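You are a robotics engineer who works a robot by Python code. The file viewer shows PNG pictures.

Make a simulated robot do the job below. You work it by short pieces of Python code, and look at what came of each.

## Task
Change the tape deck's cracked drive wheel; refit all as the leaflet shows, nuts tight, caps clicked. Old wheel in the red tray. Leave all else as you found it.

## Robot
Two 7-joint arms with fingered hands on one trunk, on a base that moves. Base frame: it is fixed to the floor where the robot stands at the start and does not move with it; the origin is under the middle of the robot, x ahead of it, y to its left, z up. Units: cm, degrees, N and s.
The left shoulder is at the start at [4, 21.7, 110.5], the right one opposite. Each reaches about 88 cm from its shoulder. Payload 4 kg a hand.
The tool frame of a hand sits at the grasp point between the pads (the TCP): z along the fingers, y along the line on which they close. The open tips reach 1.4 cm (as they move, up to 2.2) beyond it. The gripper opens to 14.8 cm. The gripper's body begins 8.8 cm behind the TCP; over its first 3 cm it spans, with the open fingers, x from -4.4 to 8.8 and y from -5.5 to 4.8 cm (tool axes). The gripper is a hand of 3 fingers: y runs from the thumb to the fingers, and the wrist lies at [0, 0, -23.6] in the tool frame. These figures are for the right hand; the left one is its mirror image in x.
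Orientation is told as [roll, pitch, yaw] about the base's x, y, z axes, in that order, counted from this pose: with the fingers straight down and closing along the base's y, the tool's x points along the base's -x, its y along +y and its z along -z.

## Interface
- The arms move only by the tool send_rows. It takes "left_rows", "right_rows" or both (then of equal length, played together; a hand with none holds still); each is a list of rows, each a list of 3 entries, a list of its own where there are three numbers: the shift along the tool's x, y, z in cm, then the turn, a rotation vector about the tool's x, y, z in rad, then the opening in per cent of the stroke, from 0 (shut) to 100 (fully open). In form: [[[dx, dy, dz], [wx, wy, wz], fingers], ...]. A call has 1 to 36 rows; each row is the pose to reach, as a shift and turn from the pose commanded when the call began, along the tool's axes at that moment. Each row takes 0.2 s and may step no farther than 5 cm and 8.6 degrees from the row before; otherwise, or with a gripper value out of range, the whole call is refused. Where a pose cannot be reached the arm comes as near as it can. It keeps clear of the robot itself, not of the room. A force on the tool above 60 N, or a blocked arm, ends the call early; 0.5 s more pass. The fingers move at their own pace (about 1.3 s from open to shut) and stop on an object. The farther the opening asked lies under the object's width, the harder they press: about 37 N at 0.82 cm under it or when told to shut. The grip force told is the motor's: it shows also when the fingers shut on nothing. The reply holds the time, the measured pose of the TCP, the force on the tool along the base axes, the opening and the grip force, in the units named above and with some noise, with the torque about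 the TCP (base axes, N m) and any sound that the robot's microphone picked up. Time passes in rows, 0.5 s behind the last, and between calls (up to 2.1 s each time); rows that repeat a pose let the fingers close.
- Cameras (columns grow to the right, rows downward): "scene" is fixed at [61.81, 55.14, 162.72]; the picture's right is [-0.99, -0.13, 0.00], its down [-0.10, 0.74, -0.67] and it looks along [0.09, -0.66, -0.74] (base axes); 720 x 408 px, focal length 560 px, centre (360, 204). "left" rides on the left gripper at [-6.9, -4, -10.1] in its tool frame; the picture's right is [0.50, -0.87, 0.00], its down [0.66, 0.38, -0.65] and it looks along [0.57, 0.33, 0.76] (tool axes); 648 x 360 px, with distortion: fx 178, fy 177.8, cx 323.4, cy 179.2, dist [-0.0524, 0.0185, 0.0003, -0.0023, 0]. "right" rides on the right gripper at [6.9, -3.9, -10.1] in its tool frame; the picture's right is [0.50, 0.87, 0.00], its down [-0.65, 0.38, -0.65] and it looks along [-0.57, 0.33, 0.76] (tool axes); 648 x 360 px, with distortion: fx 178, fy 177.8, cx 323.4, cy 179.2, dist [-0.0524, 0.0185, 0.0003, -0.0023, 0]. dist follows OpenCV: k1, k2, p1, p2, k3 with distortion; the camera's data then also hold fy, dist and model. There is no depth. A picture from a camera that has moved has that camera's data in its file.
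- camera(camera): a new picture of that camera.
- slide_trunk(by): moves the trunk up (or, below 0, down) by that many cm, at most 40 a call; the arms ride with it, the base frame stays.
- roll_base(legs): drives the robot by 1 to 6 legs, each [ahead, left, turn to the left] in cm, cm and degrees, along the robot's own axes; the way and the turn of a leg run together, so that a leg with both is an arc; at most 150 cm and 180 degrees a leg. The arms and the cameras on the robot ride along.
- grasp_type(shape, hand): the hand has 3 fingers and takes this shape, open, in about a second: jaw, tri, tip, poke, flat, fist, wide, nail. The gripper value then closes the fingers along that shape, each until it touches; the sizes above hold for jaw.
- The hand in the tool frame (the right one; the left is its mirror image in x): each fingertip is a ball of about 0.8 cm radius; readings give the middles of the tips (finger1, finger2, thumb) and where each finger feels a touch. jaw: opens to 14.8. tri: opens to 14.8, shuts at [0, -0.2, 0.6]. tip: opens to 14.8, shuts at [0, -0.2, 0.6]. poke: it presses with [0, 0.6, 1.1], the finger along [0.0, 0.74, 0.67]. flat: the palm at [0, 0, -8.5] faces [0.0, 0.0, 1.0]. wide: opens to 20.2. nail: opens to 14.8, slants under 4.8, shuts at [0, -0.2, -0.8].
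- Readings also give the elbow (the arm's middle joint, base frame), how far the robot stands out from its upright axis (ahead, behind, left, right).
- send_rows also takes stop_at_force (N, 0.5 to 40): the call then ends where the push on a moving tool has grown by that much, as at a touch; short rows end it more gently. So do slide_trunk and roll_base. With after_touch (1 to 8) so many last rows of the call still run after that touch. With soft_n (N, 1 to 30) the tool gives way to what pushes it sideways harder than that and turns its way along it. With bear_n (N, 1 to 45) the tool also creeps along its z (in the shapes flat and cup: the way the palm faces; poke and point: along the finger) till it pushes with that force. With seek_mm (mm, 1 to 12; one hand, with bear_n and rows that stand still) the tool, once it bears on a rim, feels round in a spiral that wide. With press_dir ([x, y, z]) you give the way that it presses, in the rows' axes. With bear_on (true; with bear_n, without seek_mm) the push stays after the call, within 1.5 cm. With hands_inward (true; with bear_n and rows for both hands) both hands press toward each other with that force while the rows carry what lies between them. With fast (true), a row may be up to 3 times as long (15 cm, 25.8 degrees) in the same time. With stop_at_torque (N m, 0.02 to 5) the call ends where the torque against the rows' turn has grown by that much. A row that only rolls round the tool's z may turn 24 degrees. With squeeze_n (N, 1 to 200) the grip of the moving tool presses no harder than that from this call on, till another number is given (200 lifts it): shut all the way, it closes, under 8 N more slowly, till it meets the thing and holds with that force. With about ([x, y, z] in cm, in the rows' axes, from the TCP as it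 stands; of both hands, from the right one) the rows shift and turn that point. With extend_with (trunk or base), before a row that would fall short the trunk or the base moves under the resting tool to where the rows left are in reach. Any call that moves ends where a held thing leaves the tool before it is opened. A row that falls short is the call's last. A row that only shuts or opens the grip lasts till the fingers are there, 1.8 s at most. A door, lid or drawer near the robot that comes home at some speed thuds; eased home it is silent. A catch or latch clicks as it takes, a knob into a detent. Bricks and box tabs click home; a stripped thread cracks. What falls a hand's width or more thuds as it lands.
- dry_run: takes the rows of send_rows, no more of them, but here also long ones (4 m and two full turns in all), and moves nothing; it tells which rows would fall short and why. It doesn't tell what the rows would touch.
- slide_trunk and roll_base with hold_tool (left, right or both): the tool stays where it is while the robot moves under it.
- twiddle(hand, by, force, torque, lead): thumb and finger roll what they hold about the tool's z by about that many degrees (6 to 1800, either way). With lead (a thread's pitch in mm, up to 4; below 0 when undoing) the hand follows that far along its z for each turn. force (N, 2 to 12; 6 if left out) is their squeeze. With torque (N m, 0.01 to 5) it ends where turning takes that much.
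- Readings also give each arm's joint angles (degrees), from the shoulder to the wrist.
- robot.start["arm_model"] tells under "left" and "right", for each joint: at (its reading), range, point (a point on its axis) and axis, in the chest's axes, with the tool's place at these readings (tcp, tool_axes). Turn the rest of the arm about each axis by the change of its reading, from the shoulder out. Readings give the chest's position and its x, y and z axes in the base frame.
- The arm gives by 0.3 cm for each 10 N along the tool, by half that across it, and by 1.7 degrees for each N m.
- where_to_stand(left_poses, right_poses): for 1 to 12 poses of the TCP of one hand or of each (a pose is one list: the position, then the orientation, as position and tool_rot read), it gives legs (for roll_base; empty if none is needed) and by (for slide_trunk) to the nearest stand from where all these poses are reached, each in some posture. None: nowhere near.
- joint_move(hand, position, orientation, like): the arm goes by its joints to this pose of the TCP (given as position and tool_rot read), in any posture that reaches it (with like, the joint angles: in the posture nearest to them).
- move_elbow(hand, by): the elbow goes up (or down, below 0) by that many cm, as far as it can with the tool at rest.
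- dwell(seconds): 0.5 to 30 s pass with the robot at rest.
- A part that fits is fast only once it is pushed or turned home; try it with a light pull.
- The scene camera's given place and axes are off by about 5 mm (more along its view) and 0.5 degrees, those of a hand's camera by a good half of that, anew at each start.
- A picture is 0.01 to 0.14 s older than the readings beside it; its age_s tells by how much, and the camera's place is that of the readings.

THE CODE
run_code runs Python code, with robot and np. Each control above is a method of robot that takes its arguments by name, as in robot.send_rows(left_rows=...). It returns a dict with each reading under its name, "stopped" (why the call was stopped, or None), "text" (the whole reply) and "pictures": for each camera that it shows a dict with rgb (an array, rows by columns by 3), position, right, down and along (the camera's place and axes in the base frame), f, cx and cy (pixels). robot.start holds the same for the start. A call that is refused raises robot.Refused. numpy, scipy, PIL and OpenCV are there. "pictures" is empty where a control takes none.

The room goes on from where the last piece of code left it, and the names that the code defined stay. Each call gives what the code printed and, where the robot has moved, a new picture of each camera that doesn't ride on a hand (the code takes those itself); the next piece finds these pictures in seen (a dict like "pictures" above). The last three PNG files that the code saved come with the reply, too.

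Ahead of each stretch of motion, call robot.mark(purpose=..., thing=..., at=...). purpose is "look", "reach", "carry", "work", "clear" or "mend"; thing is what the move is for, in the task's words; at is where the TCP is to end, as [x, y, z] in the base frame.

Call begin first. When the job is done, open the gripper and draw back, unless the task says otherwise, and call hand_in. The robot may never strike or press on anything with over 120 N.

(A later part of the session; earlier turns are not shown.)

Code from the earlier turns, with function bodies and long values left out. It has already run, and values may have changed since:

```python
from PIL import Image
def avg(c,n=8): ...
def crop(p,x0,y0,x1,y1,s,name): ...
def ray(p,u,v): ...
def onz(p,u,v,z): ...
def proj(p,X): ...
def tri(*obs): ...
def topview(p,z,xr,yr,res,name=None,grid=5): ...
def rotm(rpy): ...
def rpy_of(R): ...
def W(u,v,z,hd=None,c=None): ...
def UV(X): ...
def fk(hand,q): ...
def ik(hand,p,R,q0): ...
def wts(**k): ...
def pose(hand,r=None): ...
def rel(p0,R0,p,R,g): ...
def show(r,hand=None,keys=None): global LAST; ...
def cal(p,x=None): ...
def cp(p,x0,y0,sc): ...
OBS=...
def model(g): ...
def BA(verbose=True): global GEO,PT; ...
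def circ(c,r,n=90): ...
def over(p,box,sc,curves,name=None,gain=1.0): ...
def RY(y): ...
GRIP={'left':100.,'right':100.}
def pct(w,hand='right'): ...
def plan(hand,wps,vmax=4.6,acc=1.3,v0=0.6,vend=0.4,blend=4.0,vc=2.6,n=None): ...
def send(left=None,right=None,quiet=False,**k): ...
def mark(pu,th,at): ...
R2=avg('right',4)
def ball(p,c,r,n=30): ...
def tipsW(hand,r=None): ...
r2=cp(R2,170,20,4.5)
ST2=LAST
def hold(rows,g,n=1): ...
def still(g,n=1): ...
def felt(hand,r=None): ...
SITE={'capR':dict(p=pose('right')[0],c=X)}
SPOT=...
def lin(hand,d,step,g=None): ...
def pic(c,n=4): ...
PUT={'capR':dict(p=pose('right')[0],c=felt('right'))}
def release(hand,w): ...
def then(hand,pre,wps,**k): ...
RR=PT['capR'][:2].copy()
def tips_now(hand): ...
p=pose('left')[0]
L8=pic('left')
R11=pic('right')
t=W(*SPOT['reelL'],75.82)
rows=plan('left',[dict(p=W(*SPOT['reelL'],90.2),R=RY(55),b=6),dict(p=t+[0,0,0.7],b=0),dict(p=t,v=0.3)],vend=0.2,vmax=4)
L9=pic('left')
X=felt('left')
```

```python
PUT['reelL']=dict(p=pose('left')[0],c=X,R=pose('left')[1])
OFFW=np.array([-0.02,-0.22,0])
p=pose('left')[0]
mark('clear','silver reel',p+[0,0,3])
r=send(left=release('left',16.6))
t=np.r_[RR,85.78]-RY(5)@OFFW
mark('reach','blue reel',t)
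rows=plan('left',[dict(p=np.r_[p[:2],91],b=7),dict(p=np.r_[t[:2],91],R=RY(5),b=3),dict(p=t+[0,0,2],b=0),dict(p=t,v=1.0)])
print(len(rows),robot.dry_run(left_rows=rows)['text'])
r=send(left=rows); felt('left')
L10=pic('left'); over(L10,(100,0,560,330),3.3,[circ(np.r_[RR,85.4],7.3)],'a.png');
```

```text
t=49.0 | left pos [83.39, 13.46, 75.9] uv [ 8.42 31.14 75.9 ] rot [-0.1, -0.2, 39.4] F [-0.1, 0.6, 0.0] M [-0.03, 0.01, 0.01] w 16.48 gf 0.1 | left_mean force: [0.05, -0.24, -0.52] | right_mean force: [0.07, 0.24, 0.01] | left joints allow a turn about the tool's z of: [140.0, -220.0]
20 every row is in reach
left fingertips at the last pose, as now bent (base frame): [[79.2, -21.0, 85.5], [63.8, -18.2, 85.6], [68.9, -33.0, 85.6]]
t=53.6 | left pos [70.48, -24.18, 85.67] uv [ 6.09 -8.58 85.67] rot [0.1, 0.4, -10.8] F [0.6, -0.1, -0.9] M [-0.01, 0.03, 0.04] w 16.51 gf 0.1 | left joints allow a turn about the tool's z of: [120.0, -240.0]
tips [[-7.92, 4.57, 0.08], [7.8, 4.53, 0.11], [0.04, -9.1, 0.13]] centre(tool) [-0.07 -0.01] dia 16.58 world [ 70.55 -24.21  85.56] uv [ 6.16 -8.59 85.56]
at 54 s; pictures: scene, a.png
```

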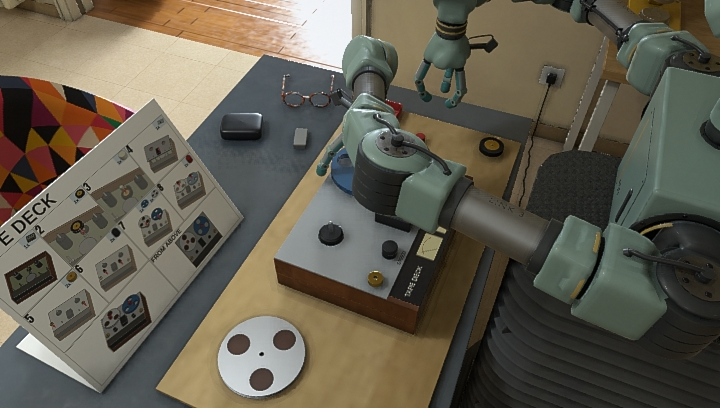

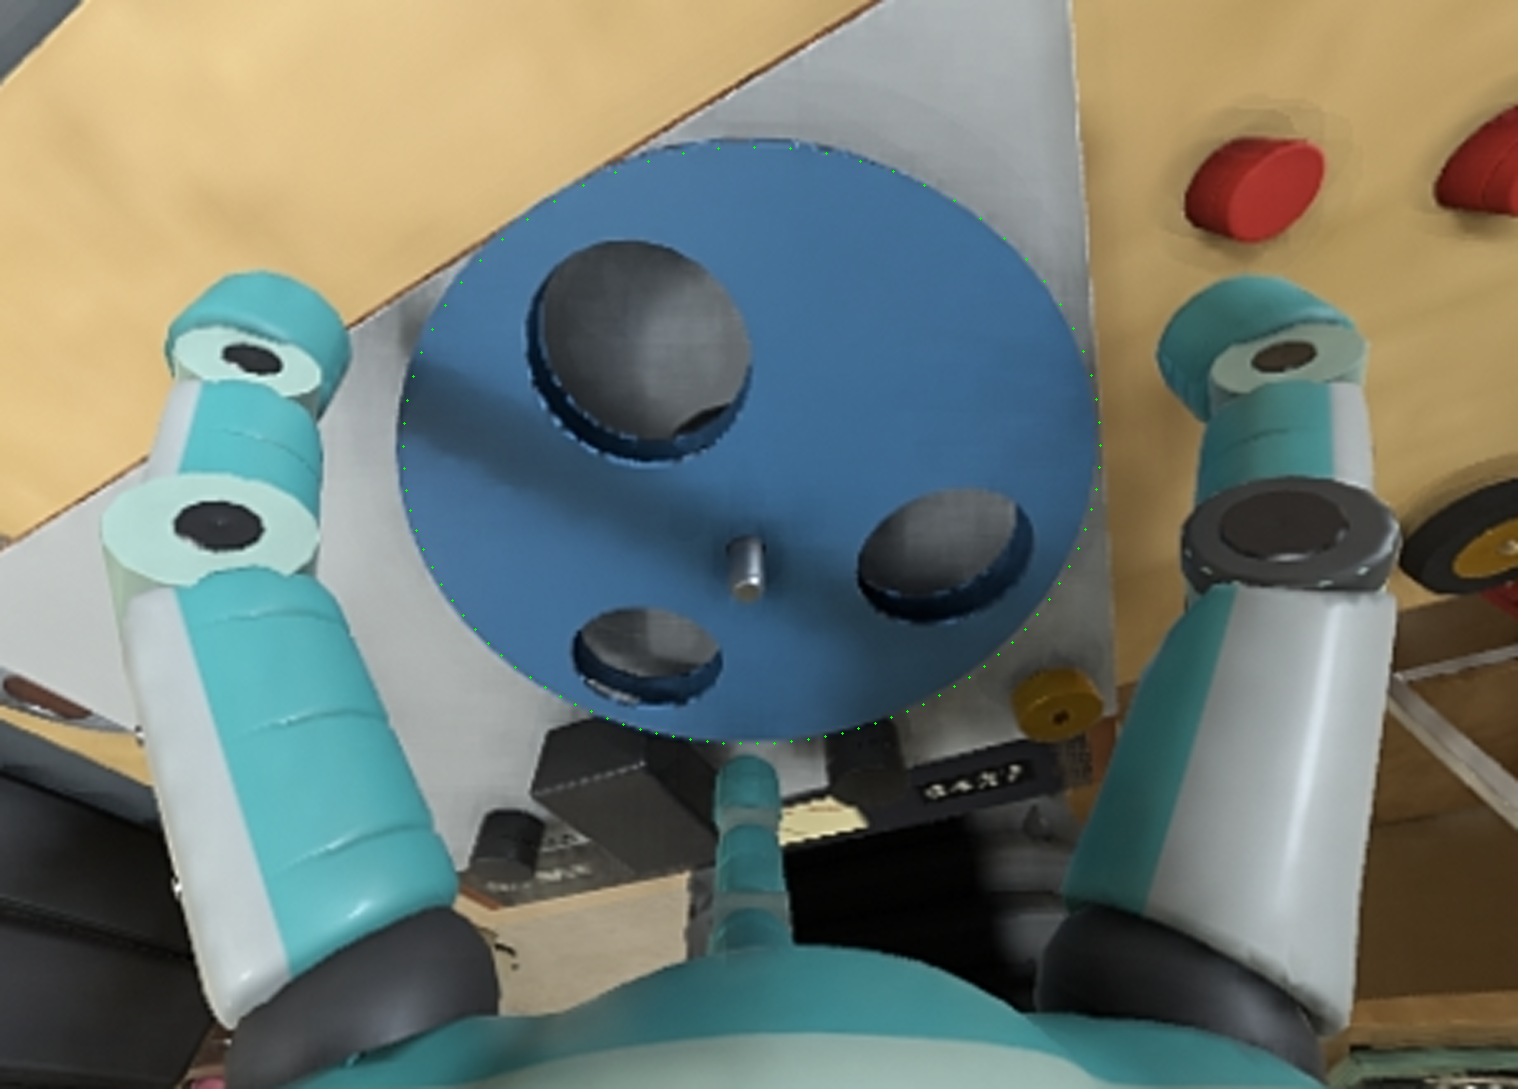

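```python
mark('carry','blue reel',pose('left')[0]+[0,0,4.5])
r=send(left=still(pct(12,'left')),squeeze_n=14); X=felt('left'); SITE['reelR']=dict(p=pose('left')[0],c=X)
L11=pic('left',2)
p=pose('left')[0]
r=send(left=plan('left',[dict(p=p+[0,0,2.8],v=0.7),dict(p=p+[0,0,4.5],v=1.2)],v0=0.3)); X=felt('left')
L12=pic('left',2)
a=over(L11,(180,0,480,260),2.6,[]);b=over(L12,(180,0,480,260),2.6,[]); Image.fromarray(np.hstack([a,b])).save('a.png')
```

```text
t=54.8 | left pos [70.53, -23.84, 85.64] uv [ 6.04 -8.24 85.64] rot [0.1, 0.4, -10.5] F [0.4, 3.8, 0.0] M [0.0, 0.0, -0.02] w 13.9 gf 13.8 | left_mean force: [0.03, 1.26, -0.04] | left_touch: [[-6.13, 3.41, 0.44], [6.26, 3.35, 0.4], [0.13, -7.36, 0.29]] | right_mean force: [0.1, 0.02, 0.2] | left joints allow a turn about the tool's z of: [120.0, -240.0]
tips [[-6.68, 3.69, 0.62], [6.68, 3.69, 0.59], [0.02, -7.83, 0.62]] centre(tool) [-0.   -0.13] dia 13.79 world [ 70.5  -23.97  85.03] uv [ 6.05 -8.37 85.03]
t=56.9 | left pos [70.58, -24.09, 90.23] uv [ 6.16 -8.47 90.23] rot [0.1, 0.4, -10.6] F [0.2, 0.3, -0.2] M [0.01, 0.02, -0.01] w 13.89 gf 13.8 | left_touch: [[-6.18, 3.42, 0.5], [6.27, 3.42, 0.54], [0.09, -7.42, 0.27]] | left joints allow a turn about the tool's z of: [120.0, -240.0]
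tips [[-6.64, 3.69, 0.6], [6.68, 3.69, 0.59], [-0.05, -7.97, 0.43]] centre(tool) [ 0.02 -0.24] dia 13.86 world [ 70.51 -24.32  89.69] uv [ 6.16 -8.7  89.69]
at 57 s; pictures: scene, a.png
```

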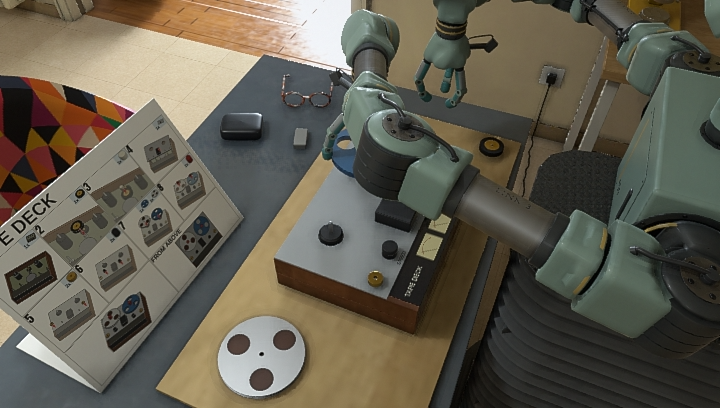

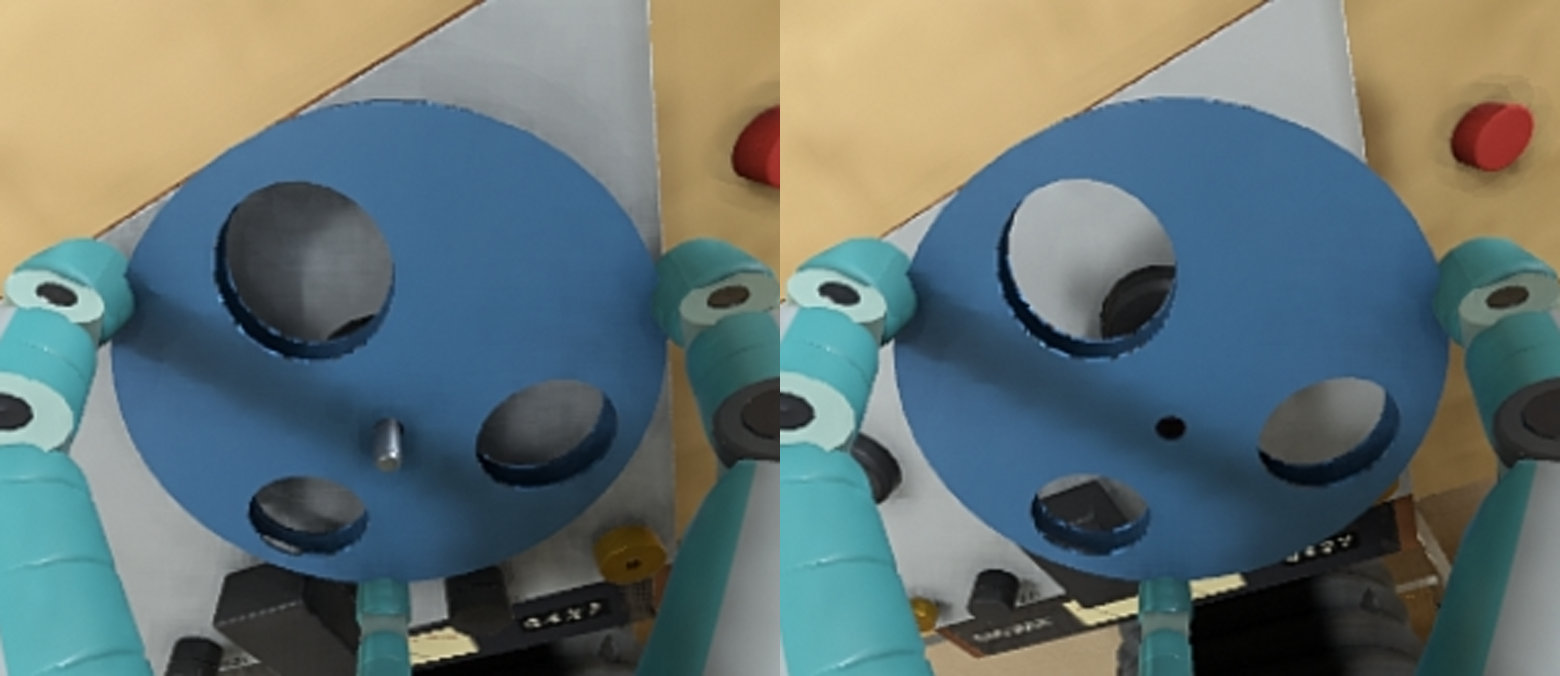

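```python
p,R=pose('right',ST2); q=cal(R2)
for nm,(X_,Y_),ang,sg,off in [('f1 distal',(948,535),30,-1,.85),('f1 mid',(1140,643),30,-1,1.0),('th distal',(449,573),-90,1,.85),('th mid',(185,645),-90,1,1.0)]:
    o,d=ray(q,*r2(X_,Y_)[1:]); o=R.T@(o-p); d=R.T@d
    a=np.radians(ang); e=np.array([np.cos(a),np.sin(a),0]); n=sg*np.array([-np.sin(a),np.cos(a),0])
    t_=(off-o@n)/(d@n); X=o+t_*d; print(nm,'r',(X@e).round(2),'z',X[2].round(2))
```

```text
f1 distal r 4.54 z -0.51
f1 mid r 5.65 z -3.95
th distal r 4.05 z -1.02
th mid r 5.93 z -4.11
at 57 s; pictures: none, as the robot has not moved
```

```python
t=W(*SPOT['reelR'],75.8)
mark('carry','blue reel',t)
lr=plan('left',[dict(p=W(*SPOT['reelR'],90.3),R=RY(5),b=6),dict(p=t+[0,0,0.7],b=0),dict(p=t,v=0.3)],vend=0.2)
k=np.r_[PT['knobR'][:2],84.55]
rr=plan('right',[dict(p=np.r_[k[:2],89.3],R=RY(0),g=pct(4.1),b=2.5),dict(p=k+[0,0,1.8],b=0),dict(p=k,v=1.0)],vmax=3.5)
rr=still(GRIP['right'],len(lr)-len(rr))+rr
print(len(lr),robot.dry_run(left_rows=lr,right_rows=rr)['text'])
r=send(left=lr,right=rr); X=felt('left')
R12=pic('right'); over(R12,(200,20,450,260),5,[circ(PT['knobR'],1.35,40),circ(PT['nutR'],1.4,40)],'a.png',1.3);
```

```text
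20 every row is in reach
left fingertips at the last pose, as now bent (base frame): [[73.3, 20.6, 75.0], [60.2, 23.0, 74.9], [64.7, 10.3, 75.1]]
right fingertips at the last pose, as now bent (base frame): [[58.1, -18.8, 84.0], [62.7, -20.1, 84.0], [59.2, -23.4, 84.0]]
t=62.1 | left pos [66.15, 18.29, 75.69] uv [-9.48 31.17 75.69] rot [-0.1, 0.2, -10.6] F [-0.7, -0.9, 2.1] M [0.1, 0.11, -0.01] w 13.89 gf 14.1 | right pos [60.04, -20.89, 84.61] uv [-4.85 -8.21 84.61] rot [-0.1, -0.1, -15.6] F [-0.4, 0.7, 0.1] M [-0.01, 0.0, 0.01] w 3.81 gf 0.1 | left_touch: [[-6.22, 3.53, 0.51], [6.27, 3.29, 0.49], [0.07, -7.47, 0.26]] | left joints allow a turn about the tool's z of: [130.0, -260.0] | right joints allow a turn about the tool's z of: [60.0, -320.0]
tips [[-6.64, 3.69, 0.6], [6.68, 3.69, 0.59], [0.05, -7.94, 0.6]] centre(tool) [ 0.02 -0.22] dia 13.84 world [66.09 18.08 75.09] uv [-9.48 30.95 75.09]
at 62 s; pictures: scene, a.png
```

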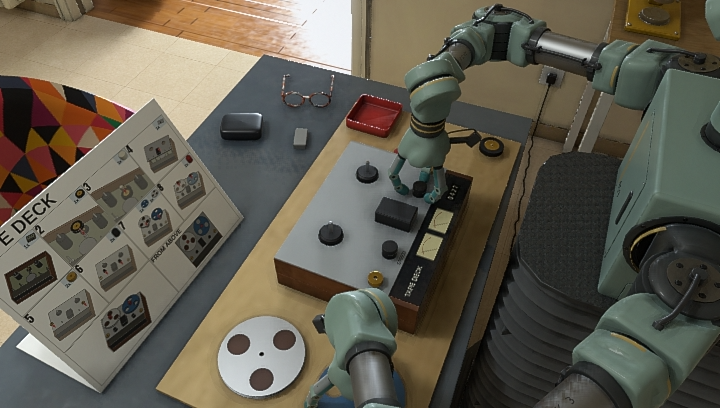

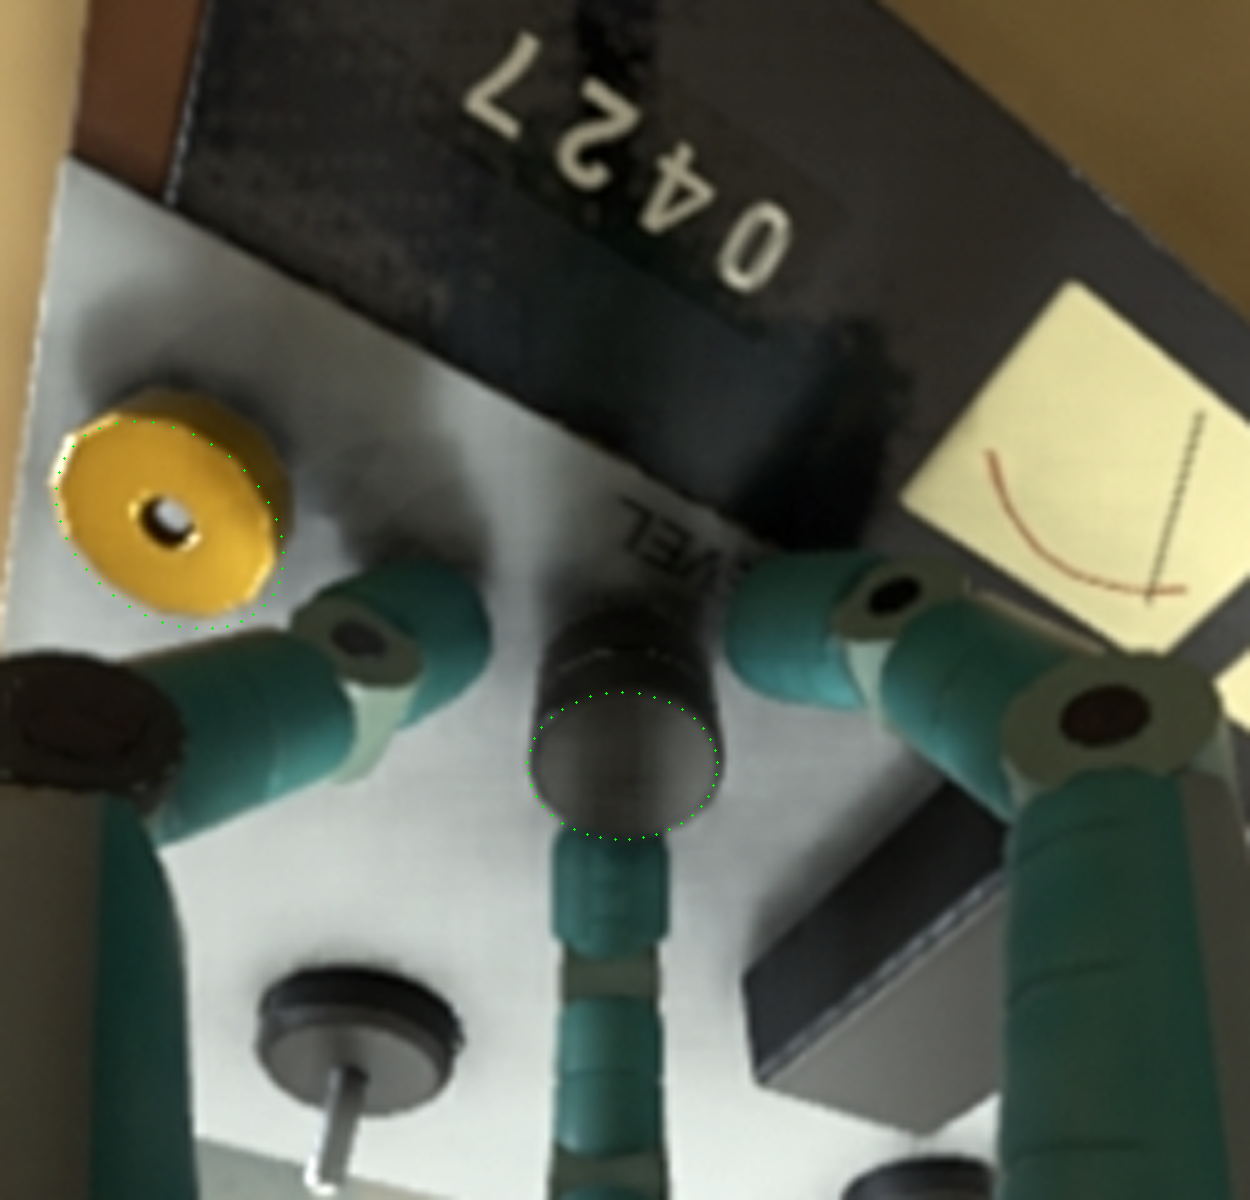

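```python
PUT['reelR']=dict(p=pose('left')[0],c=X,R=pose('left')[1])
OBS['nutR']+=[cp(R12,200,20,5)(166,519)]; OBS['knobR']+=[cp(R12,200,20,5)(626,768)]; OBS['plateFR']+=[cp(R12,200,20,5)(68,157)]
p=pose('left')[0]
mark('clear','blue reel',W(-3,31,93))
r=send(left=release('left',16.6))
lr=plan('left',[dict(p=p+[0,0,7],b=4),dict(p=W(-3,31,93),R=RY(90),g=pct(7.5,'left'))])
r=send(left=lr)
mark('work','right knob',k+[0,0,3.5])
r=send(right=hold(plan('right',[dict(p=k,R=RY(0))]),0),squeeze_n=20); X=felt('right'); SITE['knobR']=dict(p=pose('right')[0],c=X)
R13=pic('right',2)
p=pose('right')[0]
r=send(right=plan('right',[dict(p=p+[0,0,1.4],v=0.45),dict(p=p+[0,0,3.5],v=1.2)],v0=0.3),squeeze_n=25); felt('right')
R14=pic('right',2); L13=pic('left')
a=over(R13,(260,100,390,220),6,[circ(PT['knobR'],1.35,40)],gain=1.5); b=over(R14,(260,100,390,220),6,[],gain=1.5)
Image.fromarray(np.hstack([a,b])).save('a.png'); crop(L13,0,0,648,360,2.5,'b.png')
```

```text
t=64.3 | left pos [66.14, 18.11, 75.57] uv [-9.44 30.99 75.57] rot [-0.2, 0.0, -10.6] F [0.1, -0.4, -0.4] M [0.01, -0.02, 0.04] w 16.46 gf 0.0 | left_mean force: [-0.02, -0.2, 0.72] | right_mean force: [0.12, -0.03, 0.09] | left joints allow a turn about the tool's z of: [130.0, -260.0]
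t=68.1 | left pos [72.23, 16.44, 93.06] uv [-3.13 31.02 93.06] rot [-0.1, 0.4, 74.6] F [0.3, -0.5, 0.3] M [0.01, 0.0, -0.03] w 7.21 gf 0.1 | left joints allow a turn about the tool's z of: [190.0, -190.0]
t=69.9 | right pos [60.11, -20.78, 84.52] uv [-4.82 -8.09 84.52] rot [-0.1, -0.1, -15.6] F [1.7, -1.3, 0.8] M [-0.01, 0.02, 0.04] w 2.21 gf 19.7 | right_touch: [[1.3, 0.84, 0.5], [-0.98, 0.7, 0.56], [0.13, -1.19, 0.43]] | right joints allow a turn about the tool's z of: [50.0, -320.0]
tips [[1.8, 0.99, 0.49], [-1.52, 0.82, 0.44], [0.02, -1.55, 0.44]] centre(tool) [0.17 0.24] dia 1.98 world [ 60.01 -20.51  84.06] uv [-4.99 -7.85 84.06]
t=71.6 | right pos [60.0, -20.78, 87.95] uv [-4.92 -8.12 87.95] rot [-0.1, -0.1, -15.6] F [-0.9, -0.7, 0.5] M [0.03, -0.02, -0.04] w 2.18 gf 17.0 | right_touch: [[1.36, 0.8, 0.49], [-1.01, 0.64, 0.54], [0.25, -1.28, 0.52]] | right joints allow a turn about the tool's z of: [60.0, -320.0] | heard: pop
tips [[1.8, 0.99, 0.49], [-1.52, 0.82, 0.44], [0.02, -1.55, 0.44]] centre(tool) [0.17 0.24] dia 1.98 world [ 59.9  -20.51  87.49] uv [-5.09 -7.88 87.49]
at 72 s; pictures: scene, a.png, b.png
```

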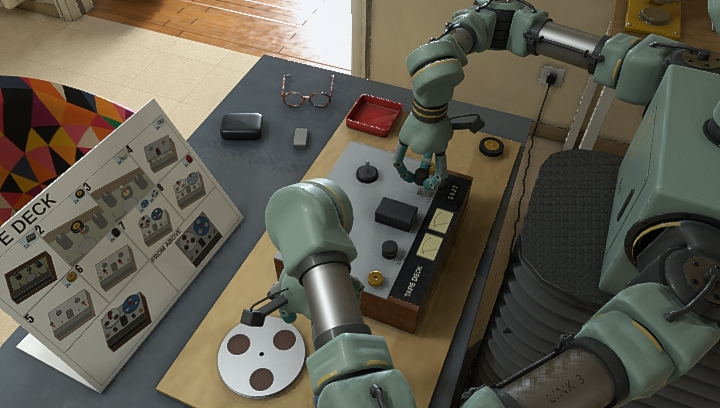

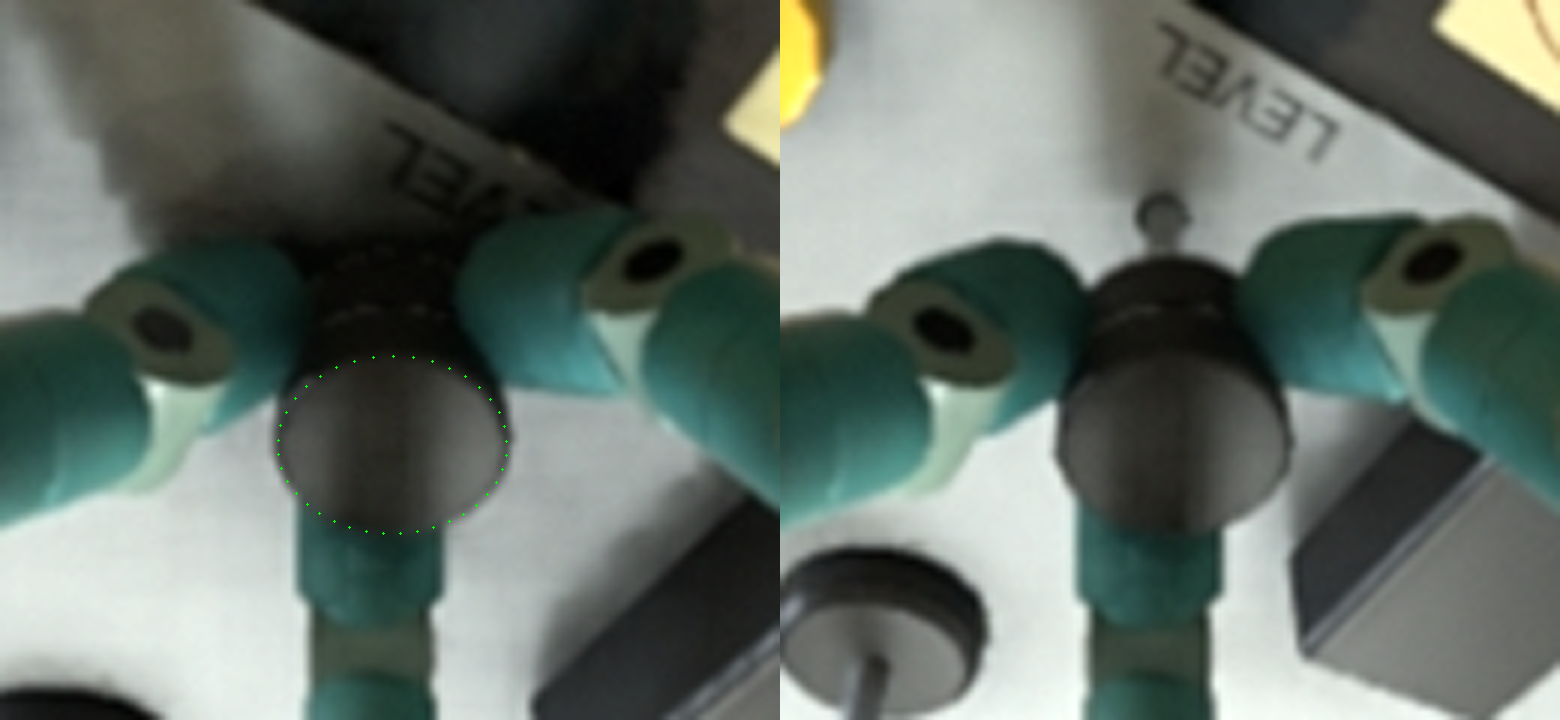

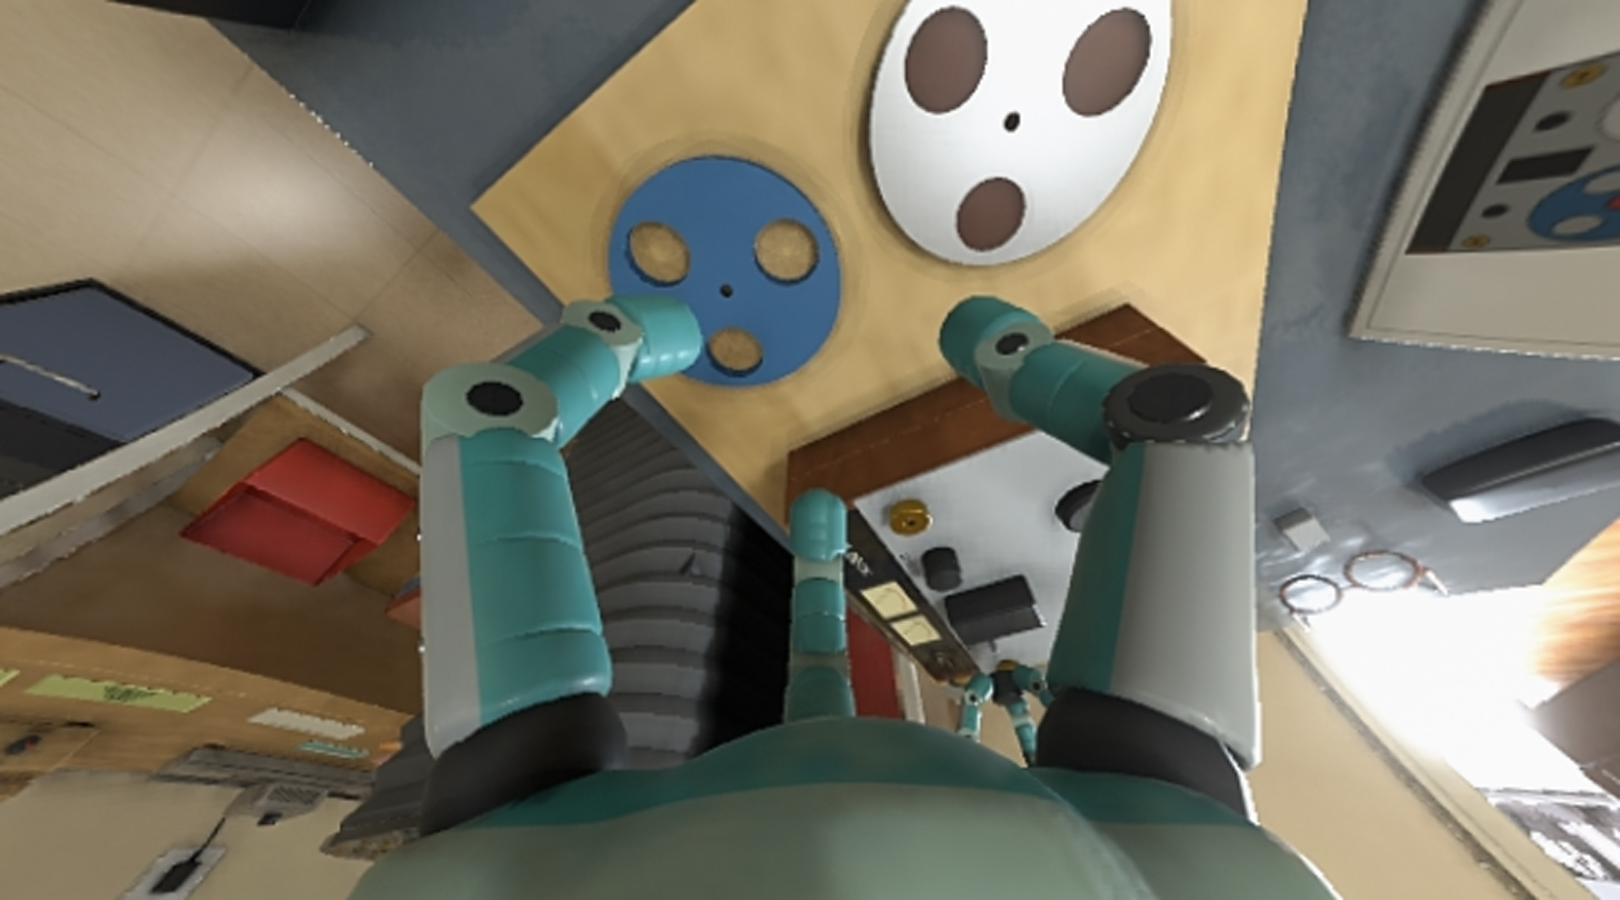

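```python
t=W(*SPOT['knobR'],76.0)
mark('carry','right knob',t)
r=send(right=plan('right',[dict(p=W(*SPOT['knobR'],88),R=RY(0),b=5),dict(p=t+[0,0,0.45])]))
r=send(right=lin('right',[0,0,-0.9],0.13),stop_at_force=2.0); X=felt('right')
PUT['knobR']=dict(p=pose('right')[0],c=X)
R15=pic('right',2); over(R15,(200,60,450,260),5,[],'a.png',1.4);
```

```text
t=74.3 | right pos [58.43, -37.43, 76.4] uv [ -1.97 -24.58  76.4 ] rot [0.1, 0.1, -15.8] F [-0.3, 0.6, 0.1] M [0.0, 0.0, -0.03] w 2.18 gf 18.2 | right_touch: [[1.38, 0.83, 0.46], [-1.03, 0.74, 0.49], [0.15, -1.16, 0.56]] | right joints allow a turn about the tool's z of: [70.0, -310.0]
t=76.2 | right pos [58.23, -37.32, 75.57] uv [ -2.19 -24.53  75.57] rot [0.1, 0.0, -15.7] F [-0.6, 0.1, 1.8] M [0.03, 0.0, -0.03] w 2.17 gf 23.2 | right_touch: [[1.4, 0.87, 0.58], [-0.95, 0.68, 0.46], [0.22, -1.13, 0.49]] | right joints allow a turn about the tool's z of: [70.0, -310.0]
tips [[1.73, 1.12, 0.46], [-1.4, 0.93, 0.44], [0.02, -1.55, 0.44]] centre(tool) [0.21 0.21] dia 1.94 world [ 58.08 -37.06  75.12] uv [ -2.4  -24.32  75.12]
at 76 s; pictures: scene, a.png
```

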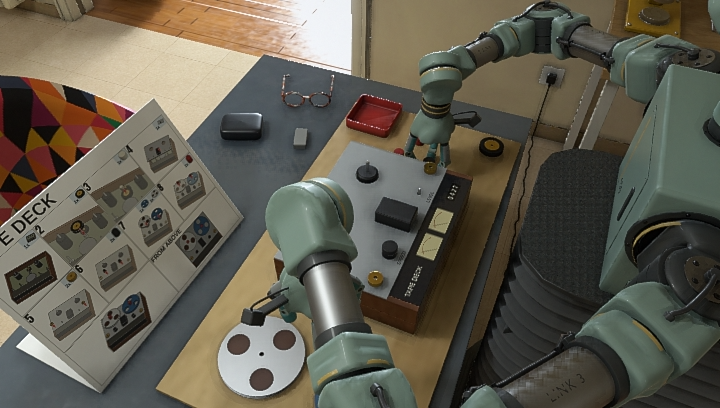

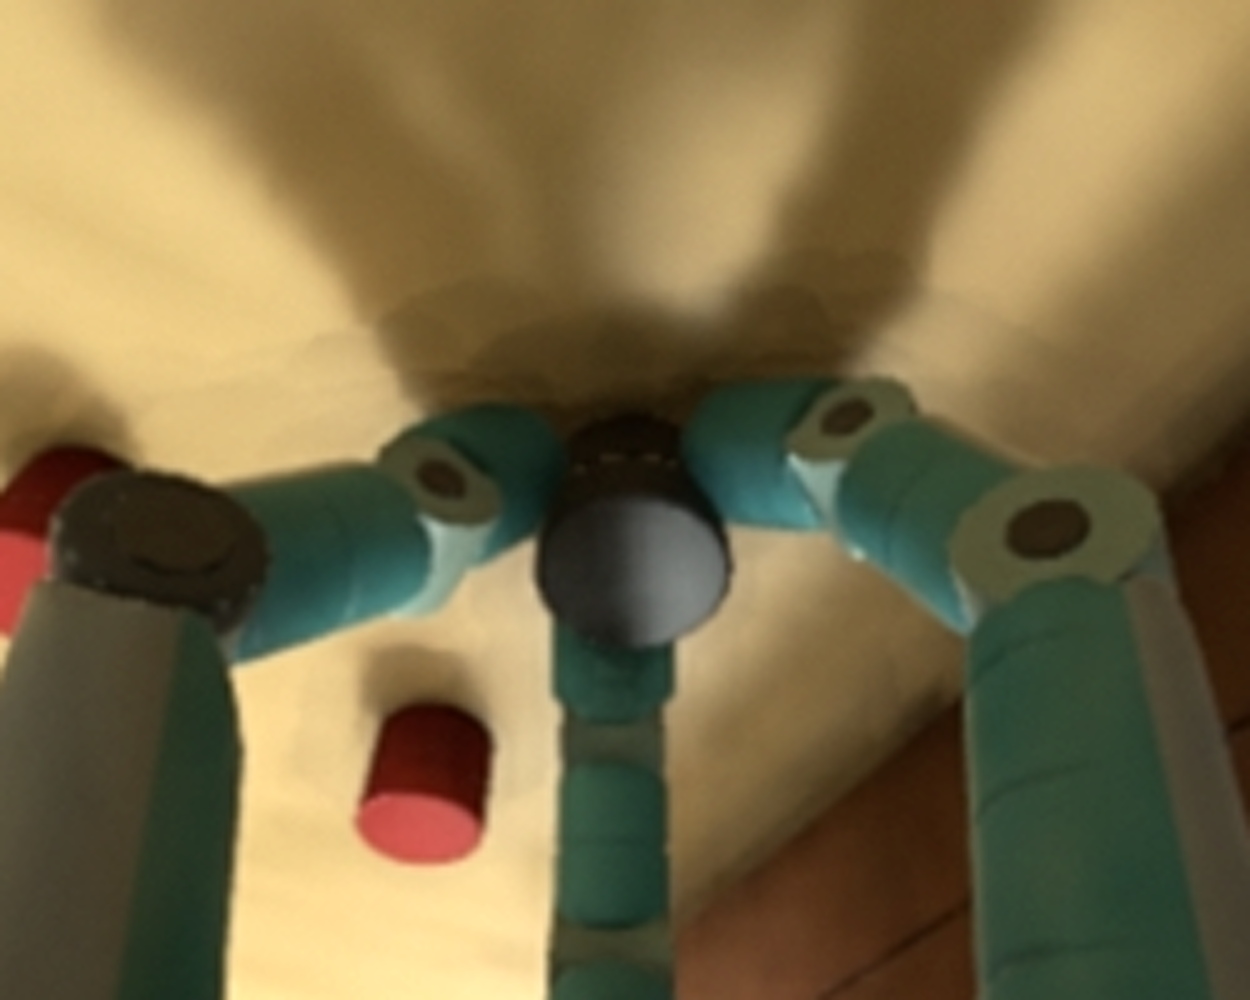

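```python
BA(False); HD=GEO['hd']; C0=np.array([GEO['cx'],GEO['cy']]); g=GEO
p=pose('right')[0]
mark('clear','right knob',p+[0,0,3])
r=send(right=release('right',4.1))
k=np.r_[PT['knobL'][:2],84.65]
mark('reach','left knob',k)
rows=plan('right',[dict(p=np.r_[p[:2],90.3],b=6),dict(p=np.r_[k[:2],90.3],R=RY(20),b=3.5),dict(p=k+[0,0,2],b=0),dict(p=k,v=1.0)])
print(len(rows),robot.dry_run(right_rows=rows)['text'])
r=send(right=rows)
R16=pic('right'); over(R16,(200,20,450,260),5,[circ(PT['knobL'],1.35,40),circ(PT['nutL'],1.4,40)],'a.png',1.3);
```

```text
t=77.8 | right pos [58.38, -37.19, 75.53] uv [ -2.08 -24.35  75.53] rot [0.1, 0.1, -15.8] F [-0.1, -0.2, 0.1] M [0.02, -0.01, -0.04] w 3.85 gf 0.0 | left_mean force: [-0.01, 0.07, -0.07] | right_mean force: [0.24, -0.21, 1.87] | right_touch: [[1.24, 0.63, 0.09], [-1.04, 0.67, 0.01], [0.06, -1.57, 0.09]] | right joints allow a turn about the tool's z of: [70.0, -310.0]
18 every row is in reach
right fingertips at the last pose, as now bent (base frame): [[62.3, -4.5, 84.5], [65.5, -4.3, 84.6], [64.3, -7.2, 84.5]]
t=81.9 | right pos [64.28, -5.23, 84.54] uv [-4.98  8.02 84.54] rot [0.2, -0.1, 4.6] F [0.1, -0.2, -0.1] M [0.0, -0.01, -0.01] w 4.05 gf 0.1 | right joints allow a turn about the tool's z of: [70.0, -310.0]
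at 82 s; pictures: scene, a.png
```

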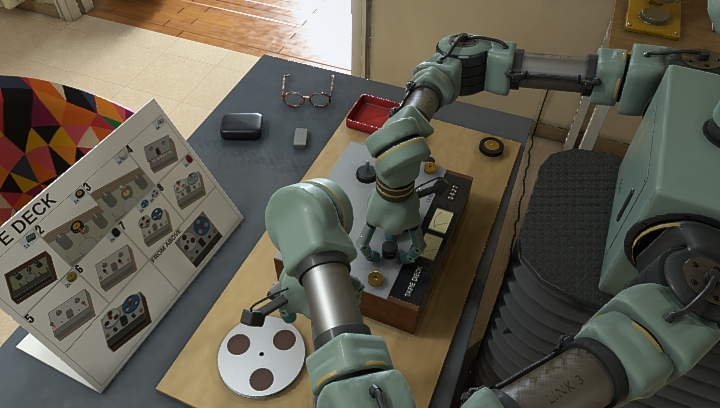

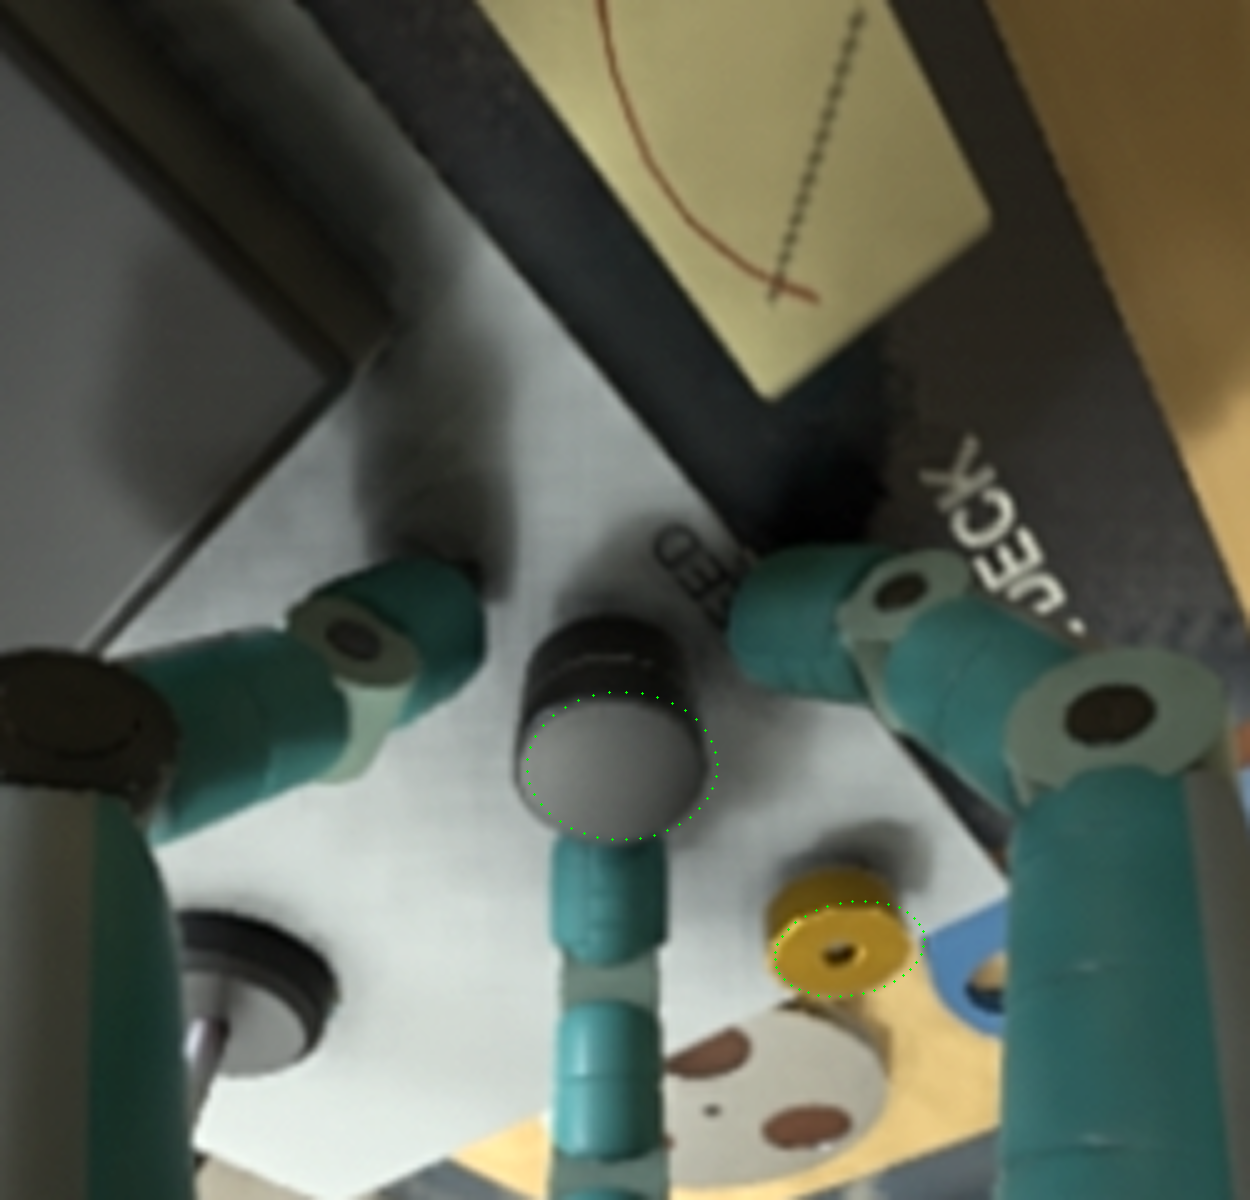

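```python
OBS['knobL']+=[cp(R16,200,20,5)(611,771)]; OBS['nutL']+=[cp(R16,200,20,5)(840,951)]; OBS['m1']+=[cp(R16,200,20,5)(768,403)]; OBS['blkFL']+=[cp(R16,200,20,5)(333,378)]
mark('work','left knob',k+[0,0,3.5])
r=send(right=still(0),squeeze_n=20); X=felt('right'); SITE['knobL']=dict(p=pose('right')[0],c=X)
R17=pic('right',2)
p=pose('right')[0]
r=send(right=plan('right',[dict(p=p+[0,0,1.4],v=0.45),dict(p=p+[0,0,4.5],v=1.5)],v0=0.3),squeeze_n=25); felt('right')
R18=pic('right',2)
a=over(R17,(260,100,390,220),6,[circ(PT['knobL'],1.35,40)],gain=1.5); b=over(R18,(260,100,390,220),6,[],gain=1.5)
Image.fromarray(np.hstack([a,b])).save('a.png')
if 'pop' in str(r.get('heard')):
    t=W(*SPOT['knobL'],75.7)
    mark('carry','left knob',t)
    r=send(right=plan('right',[dict(p=W(*SPOT['knobL'],89.3),R=RY(0),b=7),dict(p=t+[0,0,0.6],b=0),dict(p=t,v=0.3)],vend=0.2)); X=felt('right')
    R19=pic('right',2); over(R19,(150,20,520,300),4,[],'b.png',1.3)
```

```text
t=83.9 | right pos [64.2, -5.25, 84.51] uv [-5.05  7.98 84.51] rot [0.3, 0.0, 4.7] F [0.8, 2.0, -1.1] M [0.08, -0.03, -0.02] w 2.22 gf 19.8 | left_mean force: [0.05, 0.01, 0.01] | right_mean force: [0.13, 0.66, 0.02] | right_touch: [[1.18, 0.59, 0.45], [-1.24, 0.74, 0.5], [0.03, -1.29, 0.42]] | right joints allow a turn about the tool's z of: [70.0, -300.0]
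tips [[1.64, 0.98, 0.67], [-1.75, 0.94, 0.45], [0.03, -1.68, 0.48]] centre(tool) [-0.05  0.18] dia 2.13 world [64.23 -5.06 83.98] uv [-5.07  8.17 83.98]
t=86.2 | right pos [64.05, -5.19, 89.08] uv [-5.21  7.99 89.08] rot [0.3, 0.0, 4.5] F [-0.9, -0.3, -0.3] M [0.01, 0.02, -0.01] w 2.28 gf 24.4 | right_touch: [[1.28, 0.62, 0.53], [-1.35, 0.66, 0.49], [-0.07, -1.23, 0.42]] | right joints allow a turn about the tool's z of: [70.0, -300.0] | heard: pop
tips [[1.52, 0.9, 0.61], [-1.58, 0.95, 0.49], [0.03, -1.68, 0.48]] centre(tool) [-0.04  0.08] dia 1.93 world [64.09 -5.1  88.55] uv [-5.2   8.09 88.55]
t=91.0 | right pos [53.77, -43.29, 75.96] uv [ -4.89 -31.47  75.96] rot [-0.3, -0.1, -15.2] F [0.4, 0.2, -0.4] M [-0.01, 0.01, 0.01] w 2.31 gf 24.9 | right_touch: [[1.21, 0.6, 0.51], [-1.33, 0.62, 0.56], [0.02, -1.33, 0.43]] | right joints allow a turn about the tool's z of: [80.0, -300.0]
tips [[1.51, 0.88, 0.53], [-1.63, 0.91, 0.54], [0.03, -1.68, 0.48]] centre(tool) [-0.07  0.08] dia 1.93 world [ 53.86 -43.23  75.44] uv [ -4.82 -31.39  75.44]
at 91 s; pictures: scene, a.png, b.png
```

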